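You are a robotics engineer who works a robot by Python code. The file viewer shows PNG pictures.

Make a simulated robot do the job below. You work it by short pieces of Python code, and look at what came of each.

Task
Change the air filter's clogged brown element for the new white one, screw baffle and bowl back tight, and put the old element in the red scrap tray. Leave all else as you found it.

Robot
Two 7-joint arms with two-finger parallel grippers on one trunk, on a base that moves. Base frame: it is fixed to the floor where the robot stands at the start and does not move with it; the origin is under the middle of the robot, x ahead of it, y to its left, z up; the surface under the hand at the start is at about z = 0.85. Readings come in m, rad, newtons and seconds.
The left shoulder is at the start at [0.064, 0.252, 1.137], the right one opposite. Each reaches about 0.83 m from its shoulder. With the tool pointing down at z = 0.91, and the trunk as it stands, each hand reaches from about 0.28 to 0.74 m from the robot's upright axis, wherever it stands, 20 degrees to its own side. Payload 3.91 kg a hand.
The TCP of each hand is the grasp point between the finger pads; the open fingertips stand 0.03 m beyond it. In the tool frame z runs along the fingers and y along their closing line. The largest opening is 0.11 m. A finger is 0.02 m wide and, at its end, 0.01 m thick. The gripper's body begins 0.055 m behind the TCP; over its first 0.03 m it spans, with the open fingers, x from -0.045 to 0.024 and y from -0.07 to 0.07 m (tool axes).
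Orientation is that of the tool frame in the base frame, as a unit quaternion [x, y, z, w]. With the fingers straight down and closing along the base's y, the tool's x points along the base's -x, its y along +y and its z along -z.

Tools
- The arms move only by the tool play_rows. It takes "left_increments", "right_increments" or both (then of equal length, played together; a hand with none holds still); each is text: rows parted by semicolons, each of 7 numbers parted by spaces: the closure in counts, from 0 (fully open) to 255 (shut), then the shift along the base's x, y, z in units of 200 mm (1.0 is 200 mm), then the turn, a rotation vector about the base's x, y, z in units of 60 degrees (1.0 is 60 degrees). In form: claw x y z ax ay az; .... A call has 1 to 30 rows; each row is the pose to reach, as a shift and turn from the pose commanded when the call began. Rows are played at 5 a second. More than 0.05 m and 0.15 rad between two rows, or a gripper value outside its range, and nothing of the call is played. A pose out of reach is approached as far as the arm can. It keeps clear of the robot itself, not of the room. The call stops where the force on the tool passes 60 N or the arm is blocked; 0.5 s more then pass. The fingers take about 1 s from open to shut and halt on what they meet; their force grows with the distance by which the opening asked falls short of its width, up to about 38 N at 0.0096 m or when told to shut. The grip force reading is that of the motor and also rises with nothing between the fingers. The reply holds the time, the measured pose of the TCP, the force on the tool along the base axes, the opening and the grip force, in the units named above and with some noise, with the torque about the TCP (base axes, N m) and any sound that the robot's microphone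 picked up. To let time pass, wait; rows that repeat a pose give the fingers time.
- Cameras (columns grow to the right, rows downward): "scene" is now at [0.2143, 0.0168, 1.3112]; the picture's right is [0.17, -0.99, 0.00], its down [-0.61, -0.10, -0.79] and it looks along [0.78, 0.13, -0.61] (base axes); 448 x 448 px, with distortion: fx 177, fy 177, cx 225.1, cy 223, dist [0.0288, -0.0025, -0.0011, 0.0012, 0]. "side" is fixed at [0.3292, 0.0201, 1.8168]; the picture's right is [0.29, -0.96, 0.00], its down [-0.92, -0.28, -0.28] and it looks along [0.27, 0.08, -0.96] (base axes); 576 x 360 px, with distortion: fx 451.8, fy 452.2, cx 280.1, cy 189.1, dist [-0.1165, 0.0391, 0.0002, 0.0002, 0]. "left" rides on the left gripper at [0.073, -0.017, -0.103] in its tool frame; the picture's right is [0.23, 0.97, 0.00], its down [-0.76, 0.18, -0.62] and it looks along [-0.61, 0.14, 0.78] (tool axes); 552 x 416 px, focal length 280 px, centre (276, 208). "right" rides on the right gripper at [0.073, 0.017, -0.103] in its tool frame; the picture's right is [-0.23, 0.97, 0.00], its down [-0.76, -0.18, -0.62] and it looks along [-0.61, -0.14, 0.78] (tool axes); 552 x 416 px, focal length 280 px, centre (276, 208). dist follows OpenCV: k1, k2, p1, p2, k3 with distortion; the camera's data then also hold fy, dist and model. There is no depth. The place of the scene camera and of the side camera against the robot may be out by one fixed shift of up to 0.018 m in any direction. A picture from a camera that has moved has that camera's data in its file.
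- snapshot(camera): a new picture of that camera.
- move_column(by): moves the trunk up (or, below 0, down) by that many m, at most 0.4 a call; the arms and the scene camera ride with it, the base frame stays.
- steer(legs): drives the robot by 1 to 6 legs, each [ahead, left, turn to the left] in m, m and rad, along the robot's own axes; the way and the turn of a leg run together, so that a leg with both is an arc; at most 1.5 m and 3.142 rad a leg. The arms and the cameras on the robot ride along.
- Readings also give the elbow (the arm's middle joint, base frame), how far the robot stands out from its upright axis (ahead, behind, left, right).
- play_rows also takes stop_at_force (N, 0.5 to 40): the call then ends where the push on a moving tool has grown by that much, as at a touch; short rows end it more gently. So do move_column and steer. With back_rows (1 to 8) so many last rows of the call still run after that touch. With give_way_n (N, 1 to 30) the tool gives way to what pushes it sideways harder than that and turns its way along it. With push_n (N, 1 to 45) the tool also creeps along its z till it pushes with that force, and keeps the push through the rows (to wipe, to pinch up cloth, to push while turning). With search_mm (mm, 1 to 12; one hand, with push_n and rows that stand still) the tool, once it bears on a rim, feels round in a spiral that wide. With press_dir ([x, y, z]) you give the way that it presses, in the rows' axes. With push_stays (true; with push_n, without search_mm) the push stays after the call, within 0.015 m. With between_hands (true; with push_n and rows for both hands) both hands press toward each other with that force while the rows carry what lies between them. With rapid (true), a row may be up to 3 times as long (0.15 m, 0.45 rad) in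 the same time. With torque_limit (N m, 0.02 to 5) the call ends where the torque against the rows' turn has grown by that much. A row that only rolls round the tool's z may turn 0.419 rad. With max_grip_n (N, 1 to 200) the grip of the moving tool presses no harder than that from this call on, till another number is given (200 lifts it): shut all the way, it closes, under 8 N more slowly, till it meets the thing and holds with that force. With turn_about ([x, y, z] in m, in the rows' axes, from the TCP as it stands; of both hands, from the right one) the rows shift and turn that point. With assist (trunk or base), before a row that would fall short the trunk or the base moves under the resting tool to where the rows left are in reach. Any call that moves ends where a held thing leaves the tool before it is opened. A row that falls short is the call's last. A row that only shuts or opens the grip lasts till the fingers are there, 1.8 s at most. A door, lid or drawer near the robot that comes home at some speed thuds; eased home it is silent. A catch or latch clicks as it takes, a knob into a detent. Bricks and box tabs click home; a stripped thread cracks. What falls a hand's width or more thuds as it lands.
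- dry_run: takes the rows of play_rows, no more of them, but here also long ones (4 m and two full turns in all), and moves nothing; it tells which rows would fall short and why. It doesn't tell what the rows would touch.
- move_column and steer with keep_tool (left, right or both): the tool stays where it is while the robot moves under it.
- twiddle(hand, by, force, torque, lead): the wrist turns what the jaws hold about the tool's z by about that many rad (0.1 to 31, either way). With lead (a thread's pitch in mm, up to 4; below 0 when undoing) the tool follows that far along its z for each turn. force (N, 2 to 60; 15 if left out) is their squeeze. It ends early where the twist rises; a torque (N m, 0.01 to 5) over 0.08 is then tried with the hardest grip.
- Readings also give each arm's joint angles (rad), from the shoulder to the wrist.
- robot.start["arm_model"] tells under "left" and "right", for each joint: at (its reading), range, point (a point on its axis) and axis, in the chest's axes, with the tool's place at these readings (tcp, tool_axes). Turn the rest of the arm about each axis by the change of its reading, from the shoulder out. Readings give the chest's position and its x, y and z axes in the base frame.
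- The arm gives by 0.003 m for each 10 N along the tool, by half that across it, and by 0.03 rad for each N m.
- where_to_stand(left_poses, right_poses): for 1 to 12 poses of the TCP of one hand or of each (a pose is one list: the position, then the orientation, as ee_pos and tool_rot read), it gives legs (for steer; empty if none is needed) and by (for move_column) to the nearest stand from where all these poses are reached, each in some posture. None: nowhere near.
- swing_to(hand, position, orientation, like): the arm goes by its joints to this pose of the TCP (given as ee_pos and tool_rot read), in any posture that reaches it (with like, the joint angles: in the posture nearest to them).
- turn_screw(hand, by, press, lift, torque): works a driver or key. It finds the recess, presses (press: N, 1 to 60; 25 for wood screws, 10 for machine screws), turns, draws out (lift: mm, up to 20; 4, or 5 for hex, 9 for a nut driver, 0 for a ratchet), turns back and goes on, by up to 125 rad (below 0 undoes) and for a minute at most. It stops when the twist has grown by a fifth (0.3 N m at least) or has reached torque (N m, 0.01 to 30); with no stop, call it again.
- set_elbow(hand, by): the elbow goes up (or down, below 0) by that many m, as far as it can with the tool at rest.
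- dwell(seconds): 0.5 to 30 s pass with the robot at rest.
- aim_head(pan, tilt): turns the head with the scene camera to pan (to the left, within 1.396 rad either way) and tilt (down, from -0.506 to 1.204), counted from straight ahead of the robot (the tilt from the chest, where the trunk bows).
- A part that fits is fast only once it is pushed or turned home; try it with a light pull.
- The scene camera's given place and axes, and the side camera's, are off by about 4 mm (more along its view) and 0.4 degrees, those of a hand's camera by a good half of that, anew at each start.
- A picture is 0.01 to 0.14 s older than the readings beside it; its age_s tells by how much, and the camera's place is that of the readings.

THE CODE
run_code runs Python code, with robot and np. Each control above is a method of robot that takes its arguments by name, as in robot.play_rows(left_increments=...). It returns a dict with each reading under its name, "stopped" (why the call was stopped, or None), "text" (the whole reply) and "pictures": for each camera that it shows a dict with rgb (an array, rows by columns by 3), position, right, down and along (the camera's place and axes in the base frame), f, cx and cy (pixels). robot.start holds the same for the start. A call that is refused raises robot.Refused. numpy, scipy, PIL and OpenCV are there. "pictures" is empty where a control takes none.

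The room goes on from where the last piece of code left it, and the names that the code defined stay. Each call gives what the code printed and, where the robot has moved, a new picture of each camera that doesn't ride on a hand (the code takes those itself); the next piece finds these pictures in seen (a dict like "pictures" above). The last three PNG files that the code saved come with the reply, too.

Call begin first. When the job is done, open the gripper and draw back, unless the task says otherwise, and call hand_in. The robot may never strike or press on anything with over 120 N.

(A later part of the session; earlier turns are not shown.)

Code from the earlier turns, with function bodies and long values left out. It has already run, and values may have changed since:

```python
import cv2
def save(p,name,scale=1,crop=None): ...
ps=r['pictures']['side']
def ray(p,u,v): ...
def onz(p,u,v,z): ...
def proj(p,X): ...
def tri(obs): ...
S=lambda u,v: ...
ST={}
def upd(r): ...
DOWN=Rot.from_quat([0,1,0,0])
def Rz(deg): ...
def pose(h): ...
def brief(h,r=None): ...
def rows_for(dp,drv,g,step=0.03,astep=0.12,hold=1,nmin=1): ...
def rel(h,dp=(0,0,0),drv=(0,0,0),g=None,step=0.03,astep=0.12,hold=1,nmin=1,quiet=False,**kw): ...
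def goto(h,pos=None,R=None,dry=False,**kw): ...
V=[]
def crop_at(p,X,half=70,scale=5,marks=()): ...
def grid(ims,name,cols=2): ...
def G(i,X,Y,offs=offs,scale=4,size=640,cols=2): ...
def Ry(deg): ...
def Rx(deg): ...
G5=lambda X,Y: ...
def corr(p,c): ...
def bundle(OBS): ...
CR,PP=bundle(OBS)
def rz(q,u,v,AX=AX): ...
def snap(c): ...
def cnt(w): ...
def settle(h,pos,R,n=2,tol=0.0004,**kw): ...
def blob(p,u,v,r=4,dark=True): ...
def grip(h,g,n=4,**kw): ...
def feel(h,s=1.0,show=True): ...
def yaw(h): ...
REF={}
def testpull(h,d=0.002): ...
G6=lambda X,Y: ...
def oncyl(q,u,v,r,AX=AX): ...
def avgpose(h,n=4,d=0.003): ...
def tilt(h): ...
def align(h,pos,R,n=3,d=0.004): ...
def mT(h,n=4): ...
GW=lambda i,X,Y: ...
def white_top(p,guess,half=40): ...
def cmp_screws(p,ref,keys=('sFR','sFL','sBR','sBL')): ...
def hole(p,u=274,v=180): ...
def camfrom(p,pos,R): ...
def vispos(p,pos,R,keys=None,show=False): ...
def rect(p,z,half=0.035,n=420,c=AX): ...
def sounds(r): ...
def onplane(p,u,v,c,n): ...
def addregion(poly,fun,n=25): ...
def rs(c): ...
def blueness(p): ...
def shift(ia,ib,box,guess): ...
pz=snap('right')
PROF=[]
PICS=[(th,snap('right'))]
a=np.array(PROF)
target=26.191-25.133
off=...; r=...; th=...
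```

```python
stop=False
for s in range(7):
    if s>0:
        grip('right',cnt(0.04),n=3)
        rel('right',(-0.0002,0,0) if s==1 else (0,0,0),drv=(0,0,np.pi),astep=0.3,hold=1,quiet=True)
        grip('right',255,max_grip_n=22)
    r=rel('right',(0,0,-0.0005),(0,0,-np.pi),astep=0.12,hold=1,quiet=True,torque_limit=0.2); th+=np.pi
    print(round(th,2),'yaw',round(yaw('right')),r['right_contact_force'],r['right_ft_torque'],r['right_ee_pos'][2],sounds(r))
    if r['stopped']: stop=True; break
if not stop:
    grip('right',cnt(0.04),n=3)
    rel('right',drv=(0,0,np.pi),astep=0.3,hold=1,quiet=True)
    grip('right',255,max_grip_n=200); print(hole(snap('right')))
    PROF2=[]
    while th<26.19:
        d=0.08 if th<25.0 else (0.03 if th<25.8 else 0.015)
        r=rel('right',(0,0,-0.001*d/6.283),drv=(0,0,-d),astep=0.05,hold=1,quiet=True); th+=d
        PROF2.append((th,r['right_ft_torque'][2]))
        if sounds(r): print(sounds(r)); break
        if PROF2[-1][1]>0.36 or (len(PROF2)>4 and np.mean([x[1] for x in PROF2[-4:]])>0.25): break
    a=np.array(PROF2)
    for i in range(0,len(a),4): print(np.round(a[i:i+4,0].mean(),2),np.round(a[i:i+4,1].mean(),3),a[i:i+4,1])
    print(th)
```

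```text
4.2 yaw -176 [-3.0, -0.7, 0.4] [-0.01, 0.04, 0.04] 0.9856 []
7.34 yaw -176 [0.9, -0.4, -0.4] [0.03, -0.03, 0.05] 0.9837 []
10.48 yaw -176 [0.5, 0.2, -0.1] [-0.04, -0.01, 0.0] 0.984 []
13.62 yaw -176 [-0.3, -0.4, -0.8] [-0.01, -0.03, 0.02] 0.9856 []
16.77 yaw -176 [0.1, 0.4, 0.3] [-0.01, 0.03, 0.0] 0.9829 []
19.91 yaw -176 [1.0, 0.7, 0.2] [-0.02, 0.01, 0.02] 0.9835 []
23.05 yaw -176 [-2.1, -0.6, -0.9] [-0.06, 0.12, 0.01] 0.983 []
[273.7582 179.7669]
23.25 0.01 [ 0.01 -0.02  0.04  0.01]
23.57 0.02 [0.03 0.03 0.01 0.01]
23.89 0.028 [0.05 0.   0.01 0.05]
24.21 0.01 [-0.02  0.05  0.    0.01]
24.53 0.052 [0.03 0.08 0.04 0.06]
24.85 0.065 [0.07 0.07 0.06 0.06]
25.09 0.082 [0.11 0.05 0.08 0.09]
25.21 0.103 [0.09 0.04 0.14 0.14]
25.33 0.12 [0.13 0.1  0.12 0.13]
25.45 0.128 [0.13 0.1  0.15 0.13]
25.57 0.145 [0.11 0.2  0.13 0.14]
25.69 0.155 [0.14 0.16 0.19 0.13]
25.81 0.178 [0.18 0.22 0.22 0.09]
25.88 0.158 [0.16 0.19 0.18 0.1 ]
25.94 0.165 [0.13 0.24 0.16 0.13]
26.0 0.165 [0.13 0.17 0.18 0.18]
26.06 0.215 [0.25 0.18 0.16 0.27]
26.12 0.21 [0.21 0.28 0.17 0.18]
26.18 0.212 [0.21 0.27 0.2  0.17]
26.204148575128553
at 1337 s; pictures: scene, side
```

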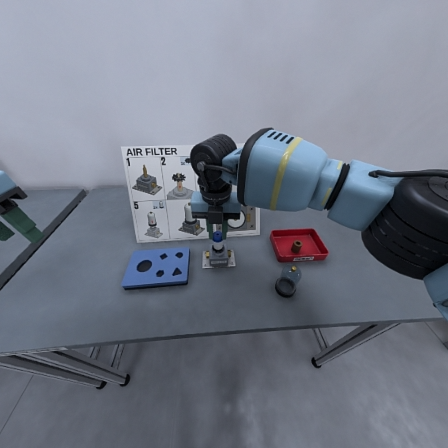

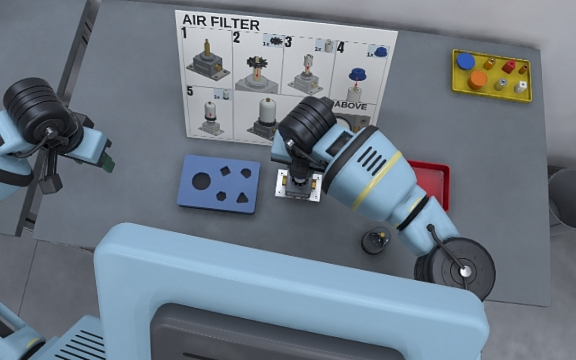

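```python
grip('right',cnt(0.05),n=4)
rel('right',(0,0,0.05),step=0.01)
pchk=snap('right')
rel('right',drv=(0,0,np.radians(-yaw('right')%360)),astep=0.3,hold=1,g=cnt(0.07))
goto('right',(0.5508,-0.1298,1.035),DOWN,step=0.02)
align('right',np.array([0.5508,-0.1298,1.0]),DOWN,n=2)
pw=snap('right')
a,_=crop_at(pw,(0.5508,-0.1298,0.91),80,4,marks=[(0.5508,-0.1298,0.9465)]); b,_=crop_at(pchk,(0.628,0.06,0.925),80,4); grid([a,b],'g.png')
```

```text
right pos [0.629  0.0609 1.0325] rotvec [  -0.4    0.  -177.1] F [0.1, -0.5, -0.1] T [0.0, -0.04, -0.05] w 0.05 gf 0.0 stop None
right pos [0.6287 0.061  1.0321] rotvec [ 0.1 -0.3  0.2] F [-0.6, 0.2, -0.4] T [0.01, 0.0, 0.02] w 0.0703 gf 0.0 stop None
right pos [ 0.551  -0.1297  1.0352] rotvec [0.1 0.1 0.1] F [0.9, -1.1, -0.3] T [0.01, 0.01, -0.02] w 0.0703 gf 0.1 stop None
aligned [ 0.551  -0.13    1.0008] err [ 0.0002 -0.0002  0.0008] tilt [-0.23 -0.46] yaw -0.12
at 1352 s; pictures: scene, side, g.png
```

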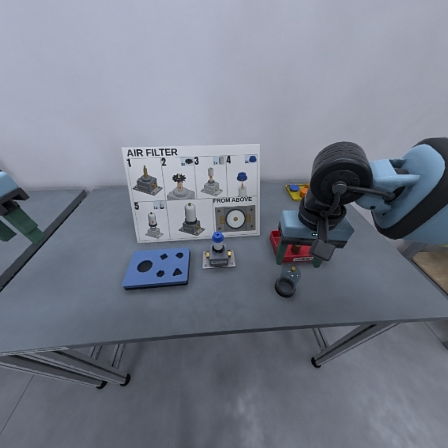

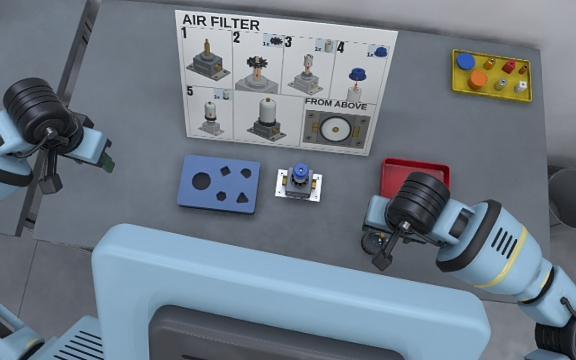

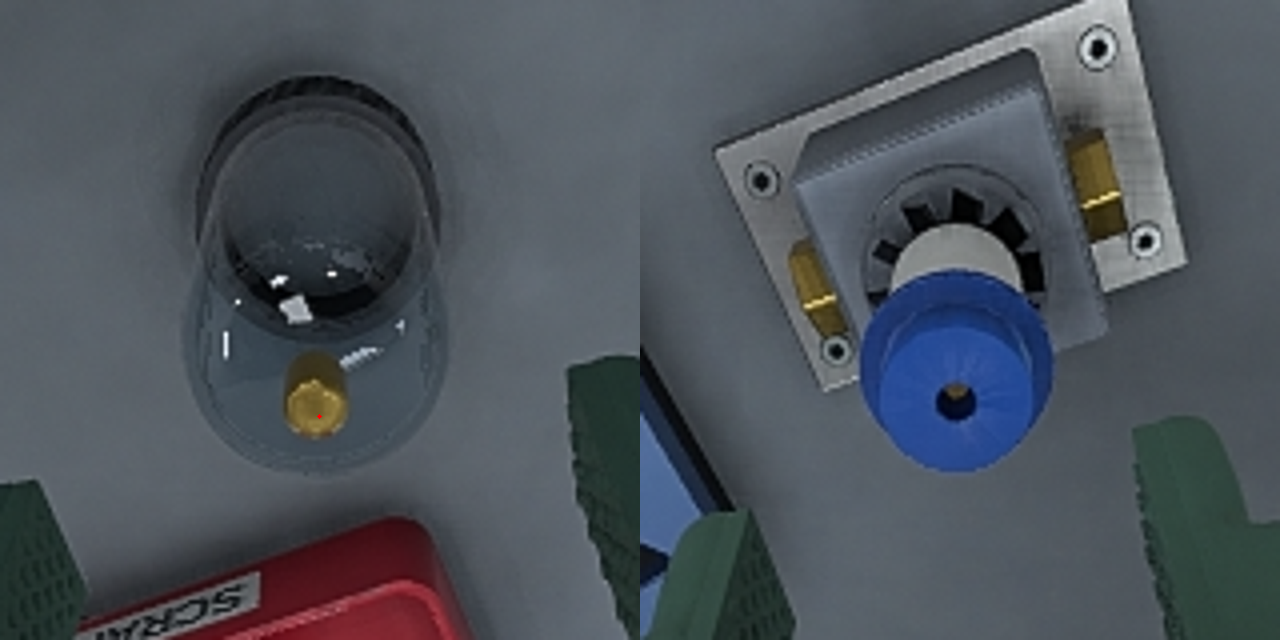

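```python
rel('right',(-0.0003,0,-0.06),step=0.01,stop_at_force=3); print(tilt('right'))
p_,R_=pose('right')
rel('right',(0,0,-0.0375),(DOWN*R_.inv()).as_rotvec(),step=0.006,stop_at_force=3); print(tilt('right'))
rel('right',drv=(0,0,-np.pi/2),astep=0.14,hold=2,g=cnt(0.06)); print(tilt('right'))
grip('right',255,max_grip_n=8); feel('right')
grip('right',cnt(0.058),n=3,max_grip_n=25)
rel('right',drv=(0,0,np.pi/2),astep=0.14,hold=2); print(tilt('right'))
grip('right',255,max_grip_n=25); feel('right'); print(tilt('right'))
py2=snap('right')
rel('right',(0,0,0.02),step=0.006)
rel('right',(0,0,0.125),step=0.02)
rel('right',(0.0778,0.1908,0),step=0.02)
rel('right',(0,0,-0.02),step=0.01,hold=2)
pz=snap('right'); v=vispos(pz,*pose('right'),show=True); print(pose('right')[0],v,tilt('right'))
grid([cv2.resize(x['rgb'][20:280,200:350],None,fx=3,fy=3,interpolation=cv2.INTER_CUBIC) for x in (py2,pz,REF['bowl_park2'])],'g.png',3)
```

```text
right pos [ 0.551  -0.1302  0.9393] rotvec [-0.5  0.2 -0.1] F [-0.2, 0.2, -0.5] T [0.01, -0.03, 0.01] w 0.0703 gf 0.0 stop None
[-0.23 -0.46]
right pos [ 0.551  -0.1299  0.9034] rotvec [ 0.2  0.2 -0.2] F [-0.1, -0.1, -0.6] T [-0.04, -0.04, 0.05] w 0.0703 gf 0.0 stop None
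[-0.23  0.23]
right pos [ 0.5505 -0.1301  0.9033] rotvec [ -0.3  -0.1 -90. ] F [1.2, 0.8, -0.2] T [0.0, 0.02, 0.01] w 0.0601 gf 0.1 stop None
[-0.08 -0.24]
right pos [ 0.5506 -0.1301  0.9033] yaw -90.2 meanF [0.04, 0.01, -0.03] T [0.05, -0.02, 0.01] w 0.0451 gf 8.5
right pos [ 0.5501 -0.1299  0.9026] rotvec [ 0.  -0.3  0.1] F [0.8, -0.6, 0.4] T [0.02, -0.02, -0.01] w 0.0577 gf 0.0 stop None
[0.34 0.  ]
right pos [ 0.5501 -0.1299  0.9027] yaw 0.1 meanF [-0.14, 0.02, 0.12] T [-0.02, -0.03, 0.01] w 0.0456 gf 22.6
[0.34 0.  ]
right pos [ 0.5504 -0.13    0.9236] rotvec [ 0.  -0.3  0.1] F [0.0, -0.5, -1.4] T [0.0, 0.03, -0.01] w 0.0456 gf 21.8 stop None
right pos [ 0.5493 -0.1297  1.0493] rotvec [ 0.  -0.3  0.1] F [-0.4, 0.5, -0.4] T [0.01, -0.02, 0.0] w 0.0456 gf 22.0 stop None
right pos [0.6278 0.0603 1.0482] rotvec [ 0.  -0.3  0. ] F [0.4, 0.0, -1.4] T [-0.01, -0.01, 0.0] w 0.0456 gf 21.5 stop None
right pos [0.6273 0.0612 1.0277] rotvec [ 0.  -0.3  0. ] F [-0.1, -0.1, -0.5] T [-0.01, -0.01, -0.04] w 0.0456 gf 21.9 stop None
res [ 0.08  0.12 -0.23 -0.05  0.18 -0.08 -0.04]
[0.6273 0.0612 1.0277] [0.6264 0.0616 1.0275] [0.34 0.  ]
at 1376 s; pictures: scene, side, g.png
```

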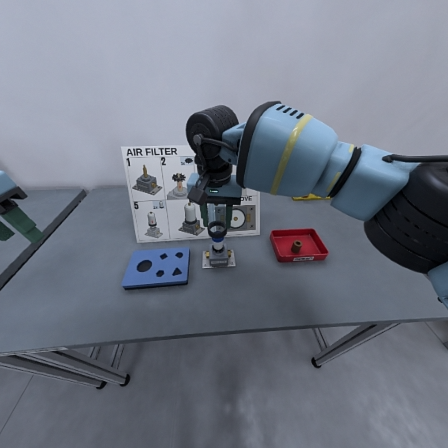

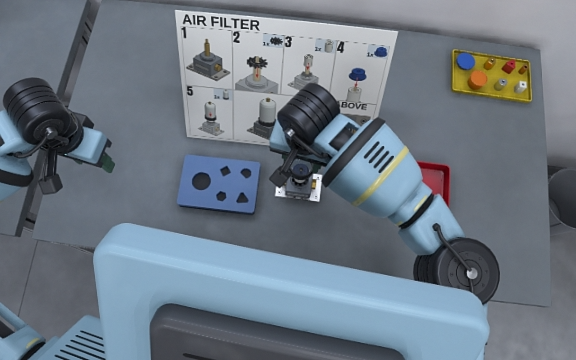

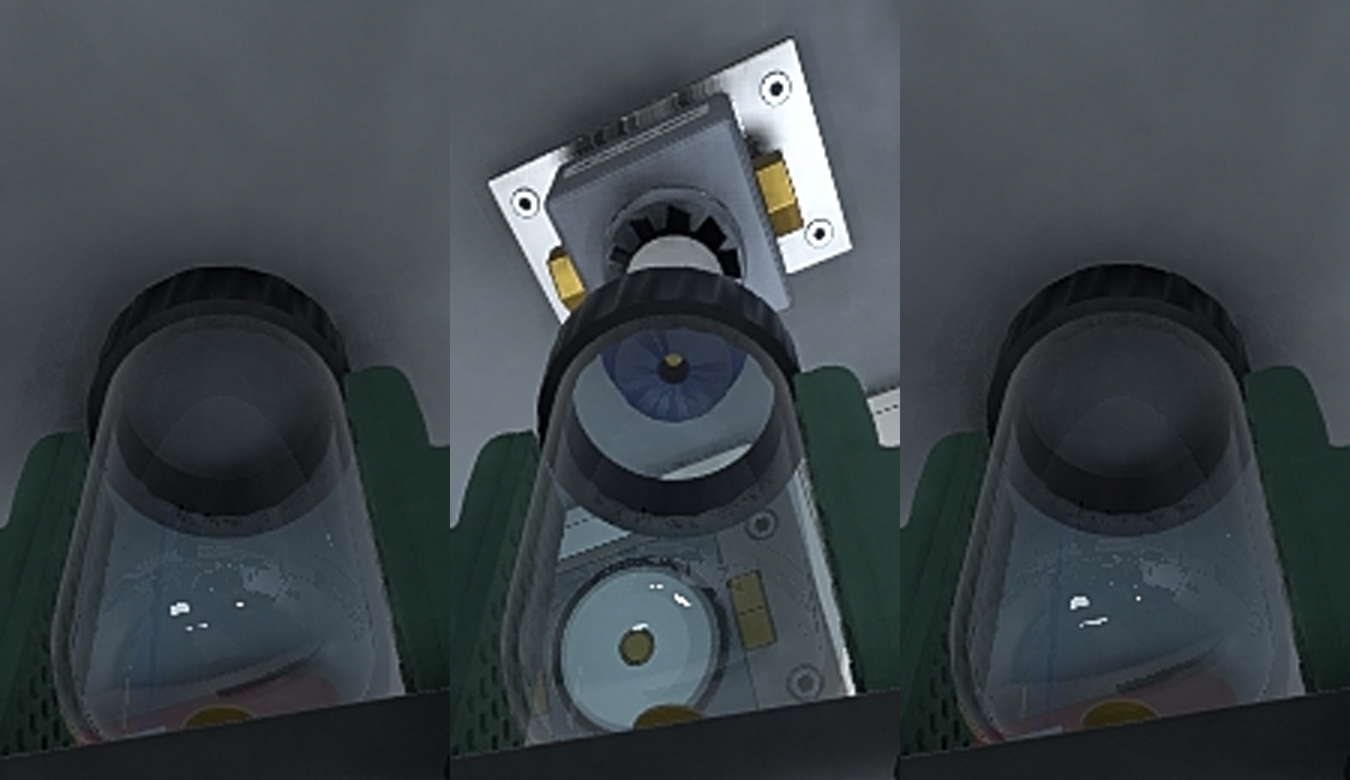

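```python
r=rel('right',(0.001,-0.0002,-0.055),step=0.004,stop_at_force=3)
pz=snap('right'); print(vispos(pz,*pose('right')),tilt('right'))
if not r['stopped']:
    r=rel('right',(0,0,-0.026),step=0.001,stop_at_force=3)
f=feel('right')
pz=snap('right'); v=vispos(pz,*pose('right')); print(v,tilt('right'),sounds(r))
if v[2]<0.9535:
    r=rel('right',(f[0]*0.0002,f[1]*0.0002,-0.0013),hold=4,quiet=True); print(r['right_mean force'],mT('right',2),tilt('right'))
    tin=0
    for k in range(8):
        r=rel('right',(0,0,-0.0015/16),(0,0,-np.pi/8),astep=0.08,hold=1,quiet=True); tin+=np.pi/8
        print(round(tin,2),'yaw',round(yaw('right')),'F',r['right_contact_force'],'T',r['right_ft_torque'],'z',r['right_ee_pos'][2],tilt('right'),sounds(r))
        if abs(ST['right_ft_torque'][2])>0.2: break
    print(testpull('right',0.003))
```

```text
right pos [0.6298 0.0615 0.9744] rotvec [ 0.  -0.3  0. ] F [-0.2, -0.4, -0.8] T [0.04, -0.01, 0.01] w 0.0456 gf 21.7 stop None
[0.629  0.0615 0.9735] [0.34 0.  ]
right pos [0.6288 0.0607 0.9546] rotvec [0.  0.  0.1] F [-2.1, -0.3, 0.7] T [-0.03, 0.14, 0.02] w 0.0456 gf 21.7 stop stopped in row 21 (right hand): the force on the tool changed by as much as was asked; the commanded pose now lies on the row's line, as far along as the tool got
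right pos [0.629  0.0607 0.9548] yaw 0.0 meanF [-2.34, -0.22, 0.45] T [-0.02, 0.16, 0.01] w 0.0456 gf 22.5
[0.6285 0.0614 0.9547] [0.11 0.  ] ["stopped in row 21 (right hand): the force on the tool changed by as much as was asked; the commanded pose now lies on the row's line, as far along as the tool got"]
at 1385 s; pictures: scene, side
```

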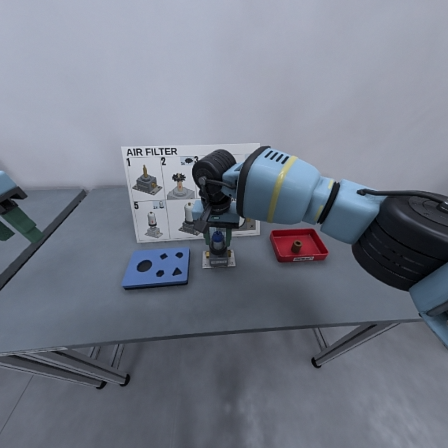

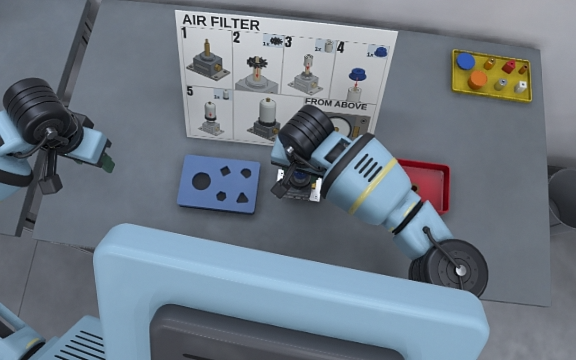

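```python
r=rel('right',(-0.0009,0,0.001),hold=3); 
r=rel('right',(0,0,-0.008),step=0.0008,stop_at_force=3.5)
f=feel('right')
pz=snap('right'); v=vispos(pz,*pose('right')); print(v,tilt('right'),sounds(r))
if v[2]<0.9528:
    r=rel('right',(f[0]*0.0002,f[1]*0.0002,-0.0013),hold=4,quiet=True); print(r['right_mean force'],mT('right',2),tilt('right'))
    tin=0
    for k in range(8):
        r=rel('right',(0,0,-0.0015/16),(0,0,-np.pi/8),astep=0.08,hold=1,quiet=True); tin+=np.pi/8
        print(round(tin,2),'yaw',round(yaw('right')),'F',r['right_contact_force'],'T',r['right_ft_torque'],'z',r['right_ee_pos'][2],tilt('right'),sounds(r))
        if abs(ST['right_ft_torque'][2])>0.2: break
    print(testpull('right',0.003))
```

```text
right pos [0.6295 0.0611 0.9553] rotvec [ 0.  -0.2  0. ] F [-0.1, -0.2, -0.4] T [0.01, 0.01, -0.02] w 0.0456 gf 21.8 stop None
right pos [0.6279 0.0614 0.9517] rotvec [ 0.  -0.2  0.1] F [-1.7, -0.3, 0.6] T [-0.02, 0.01, -0.01] w 0.0456 gf 21.9 stop stopped in row 6 (right hand): the force on the tool changed by as much as was asked; the commanded pose now lies on the row's line, as far along as the tool got
right pos [0.6279 0.0614 0.9517] yaw 0.1 meanF [-2.61, -0.64, 0.13] T [0.01, 0.02, -0.01] w 0.0456 gf 21.8
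[0.6274 0.0613 0.9519] [0.23 0.  ] ["stopped in row 6 (right hand): the force on the tool changed by as much as was asked; the commanded pose now lies on the row's line, as far along as the tool got"]
[0.04, -0.04, 2.21] [-0.03   0.015  0.015] [0.23 0.  ]
0.39 yaw -22 F [-0.2, -0.4, 3.2] T [0.01, 0.02, 0.02] z 0.9516 [ 0.34 -0.07] []
0.79 yaw -45 F [0.8, 2.1, 3.1] T [-0.03, 0.01, 0.07] z 0.9515 [ 0.17 -0.19] []
1.18 yaw -68 F [0.3, 1.5, 3.6] T [0.05, -0.03, 0.06] z 0.9514 [ 0.06 -0.32] []
1.57 yaw -90 F [0.5, 2.2, 2.3] T [0.0, 0.04, 0.07] z 0.9513 [ 0.08 -0.24] []
1.96 yaw -112 F [0.2, 3.7, 2.2] T [0.03, 0.0, -0.01] z 0.9511 [-0.16 -0.38] []
2.36 yaw -135 F [2.8, 4.5, 3.7] T [-0.08, 0.05, 0.05] z 0.951 [-0.06 -0.15] []
2.75 yaw -157 F [3.0, 1.9, 2.6] T [-0.03, 0.05, 0.06] z 0.9509 [-0.11 -0.02] []
3.14 yaw -180 F [2.9, 1.0, 2.1] T [-0.01, 0.05, 0.04] z 0.9508 [-0.34 -0.  ] []
([2.83, 1.87, -2.79], 0.9508)
at 1403 s; pictures: scene, side
```

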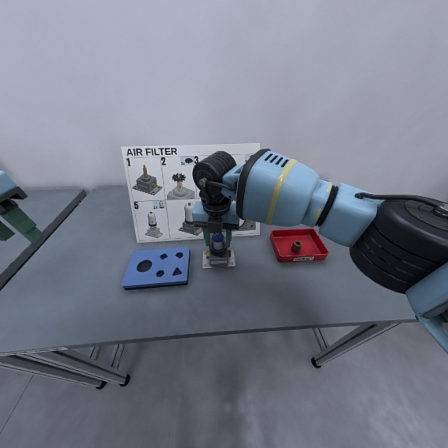

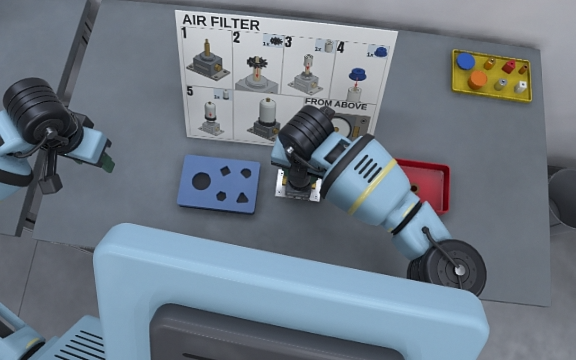

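```python
rel('right',(0.0004,0.0001,0.0013),hold=1,quiet=True)
stop=False
for s in range(4):
    grip('right',cnt(0.056),n=3)
    rel('right',drv=(0,0,np.pi),astep=0.3,hold=1,quiet=True)
    if s==0: rel('right',drv=np.radians([0,0.25,0]),hold=1,quiet=True)
    grip('right',255,max_grip_n=25)
    r=rel('right',(0,0,-0.00075),(0,0,-np.pi),astep=0.12,hold=1,quiet=True,torque_limit=0.25); tin+=np.pi
    print(round(tin,2),'yaw',round(yaw('right')),'F',r['right_contact_force'],'T',r['right_ft_torque'],'z',r['right_ee_pos'][2],tilt('right'),sounds(r))
    if r['stopped']: stop=True; break
if not stop:
    grip('right',cnt(0.056),n=3)
    rel('right',drv=(0,0,np.pi),astep=0.3,hold=1,quiet=True)
    grip('right',255,max_grip_n=200)
    hist=[]; used=0; t=0
    while used<3.9:
        d=0.1 if t<0.13 else (0.04 if t<0.3 else 0.01)
        r=rel('right',(0,0,-0.0015*d/6.283),(0,0,-d),astep=0.05,hold=1,quiet=True); tin+=d; used+=d
        t=r['right_ft_torque'][2]; hist.append((round(tin,2),t))
        if sounds(r): print(sounds(r)); break
        if t>0.6: break
    print(hist)
brief('right')
```

```text
6.28 yaw -180 F [-0.2, -0.3, 0.3] T [-0.02, 0.0, 0.08] z 0.9504 [ 0.   -0.11] []
9.42 yaw 180 F [-3.4, -1.0, 0.4] T [-0.04, 0.0, 0.04] z 0.9498 [ 0.11 -0.  ] []
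12.57 yaw -180 F [-0.4, 0.0, -0.2] T [-0.02, 0.0, 0.05] z 0.9489 [ 0.   -0.11] []
15.71 yaw 180 F [-1.3, -0.2, 0.0] T [0.01, 0.02, 0.05] z 0.9474 [ 0. -0.] []
[(15.81, 0.05), (15.91, 0.07), (16.01, 0.04), (16.11, 0.02), (16.21, 0.03), (16.31, 0.08), (16.41, 0.06), (16.51, 0.06), (16.61, 0.07), (16.71, 0.04), (16.81, 0.04), (16.91, 0.09), (17.01, 0.06), (17.11, 0.02), (17.21, 0.05), (17.31, 0.05), (17.41, 0.05), (17.51, 0.02), (17.61, 0.05), (17.71, 0.04), (17.81, 0.02), (17.91, 0.03), (18.01, 0.04), (18.11, 0.04), (18.21, 0.06), (18.31, 0.05), (18.41, 0.09), (18.51, 0.19), (18.55, 0.2), (18.59, 0.25), (18.63, 0.28), (18.67, 0.3), (18.68, 0.32), (18.69, 0.31), (18.7, 0.33), (18.71, 0.39), (18.72, 0.35), (18.73, 0.4), (18.74, 0.43), (18.75, 0.42), (18.76, 0.42), (18.77, 0.4), (18.78, 0.37), (18.79, 0.42), (18.8, 0.41), (18.81, 0.35), (18.82, 0.42), (18.83, 0.41), (18.84, 0.4), (18.85, 0.42), (18.86, 0.59), (18.87, 0.83)]
right pos [0.6282 0.0602 0.9471] rotvec [   0.2   -0.2 -179.4] F [-0.8, 0.1, -3.6] T [0.01, 0.03, 0.83] w 0.0457 gf 38.1 stop None
at 1486 s; pictures: scene, side
```

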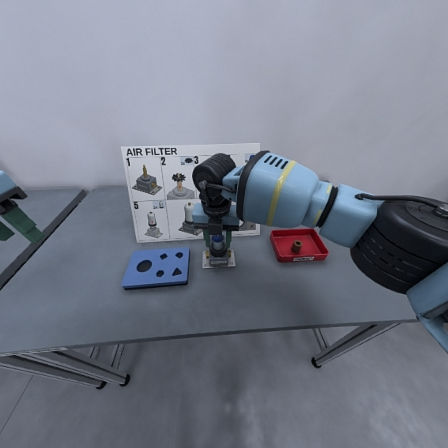

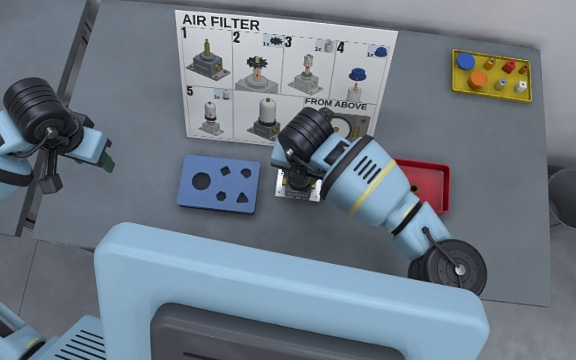

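```python
r=grip('right',cnt(0.08),n=4); print(sounds(r))
rel('right',(0,0,0.105),step=0.012,stop_at_force=5)
rel('right',(-0.06,-0.02,0.01),(0,0,np.radians(-yaw('right')%360)),astep=0.14,g=0)
goto('right',(0.5502,0.0457,1.0104),Rz(10)*Ry(-40)*DOWN)
pfin=snap('right')
a,_=crop_at(pfin,(0.628,0.06,0.925),100,3); b,_=crop_at(corr(V[5],CR),(0.628,0.06,0.925),100,3); grid([a[::-1,::-1],b[::-1,::-1]],'g.png')
goto('right',(0.52,0.0,1.07),DOWN)
goto('right',(0.50,-0.33,1.12),DOWN)
goto('left',(0.47,0.42,1.13),DOWN,g=0)
sfin=snap('side')
grid([cv2.resize(x['rgb'][0:280,90:560],None,fx=2,fy=2,interpolation=cv2.INTER_CUBIC) for x in (sfin,ps)],'d.png',1)
```

```text
[]
right pos [0.6283 0.0613 1.053 ] rotvec [ -0.2  -0.  179.1] F [0.2, -0.6, -0.4] T [0.0, -0.03, -0.01] w 0.0794 gf 0.1 stop None
right pos [0.5681 0.0412 1.0616] rotvec [0.1 0.  0.1] F [0.1, -0.1, -0.2] T [0.02, 0.03, -0.01] w 0.11 gf 0.0 stop None
right pos [0.5496 0.0449 1.0123] rotvec [  3.5 -40.    9.4] F [0.3, -0.1, 0.6] T [0.02, 0.03, 0.0] w 0.11 gf 0.1 stop None
right pos [0.5214 0.0001 1.0697] rotvec [-0.1  0.1  0.1] F [-0.6, -0.5, -0.6] T [-0.01, -0.01, 0.03] w 0.11 gf 0.1 stop None
right pos [ 0.5001 -0.3306  1.1198] rotvec [ 0.2  0.1 -0.1] F [-0.2, 0.7, 0.1] T [-0.01, 0.03, 0.01] w 0.11 gf 0.0 stop None
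left pos [0.4698 0.42   1.1324] rotvec [ 0.2  0.  -0.1] F [0.3, 0.0, -0.4] T [0.01, 0.02, -0.02] w 0.1102 gf 0.1 stop None
at 1505 s; pictures: scene, side, g.png, d.png
```

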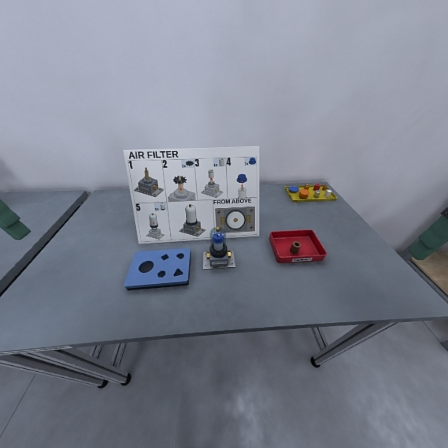

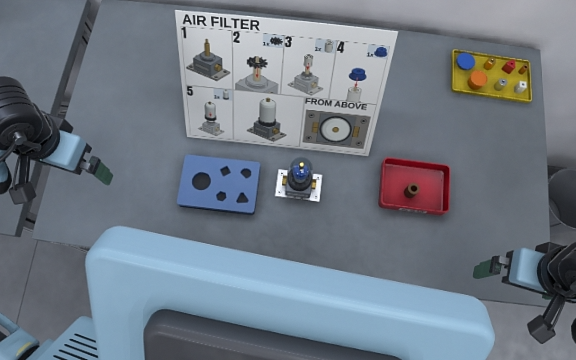

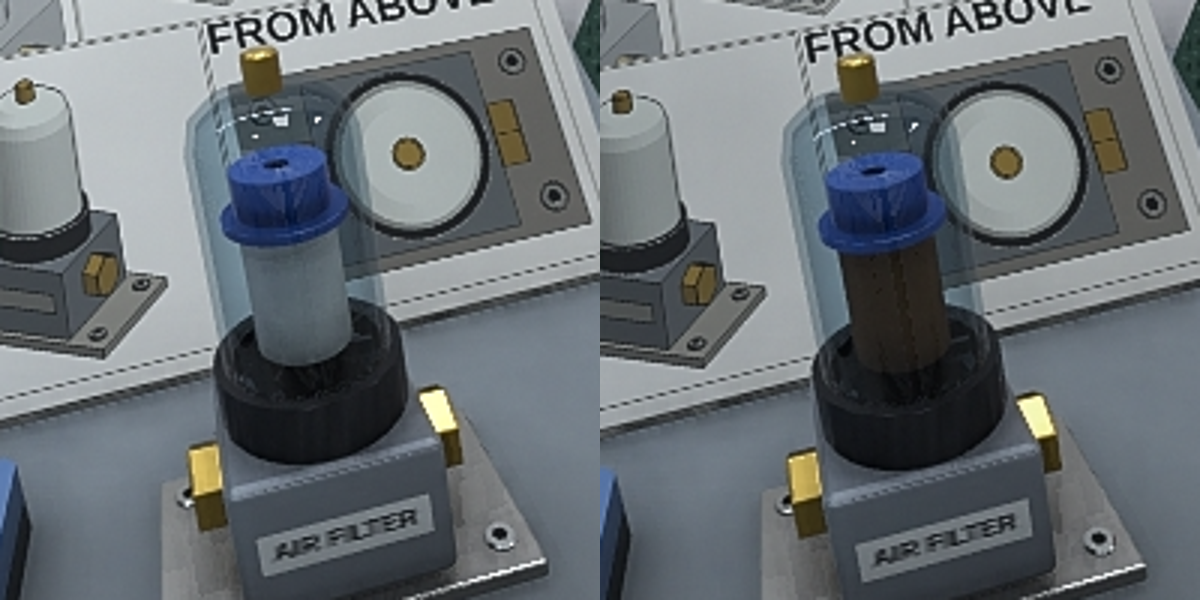

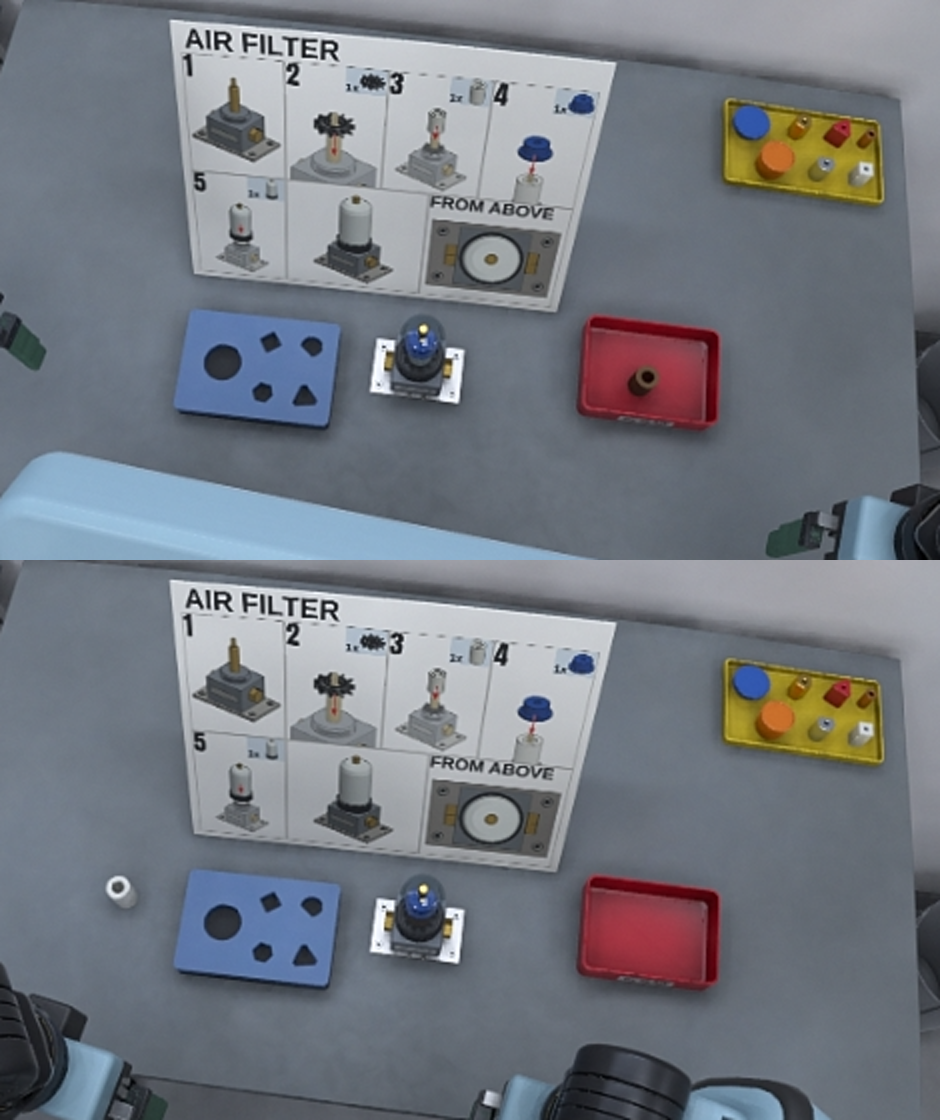

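Request:
hand_in()

```text
Handed in.
```

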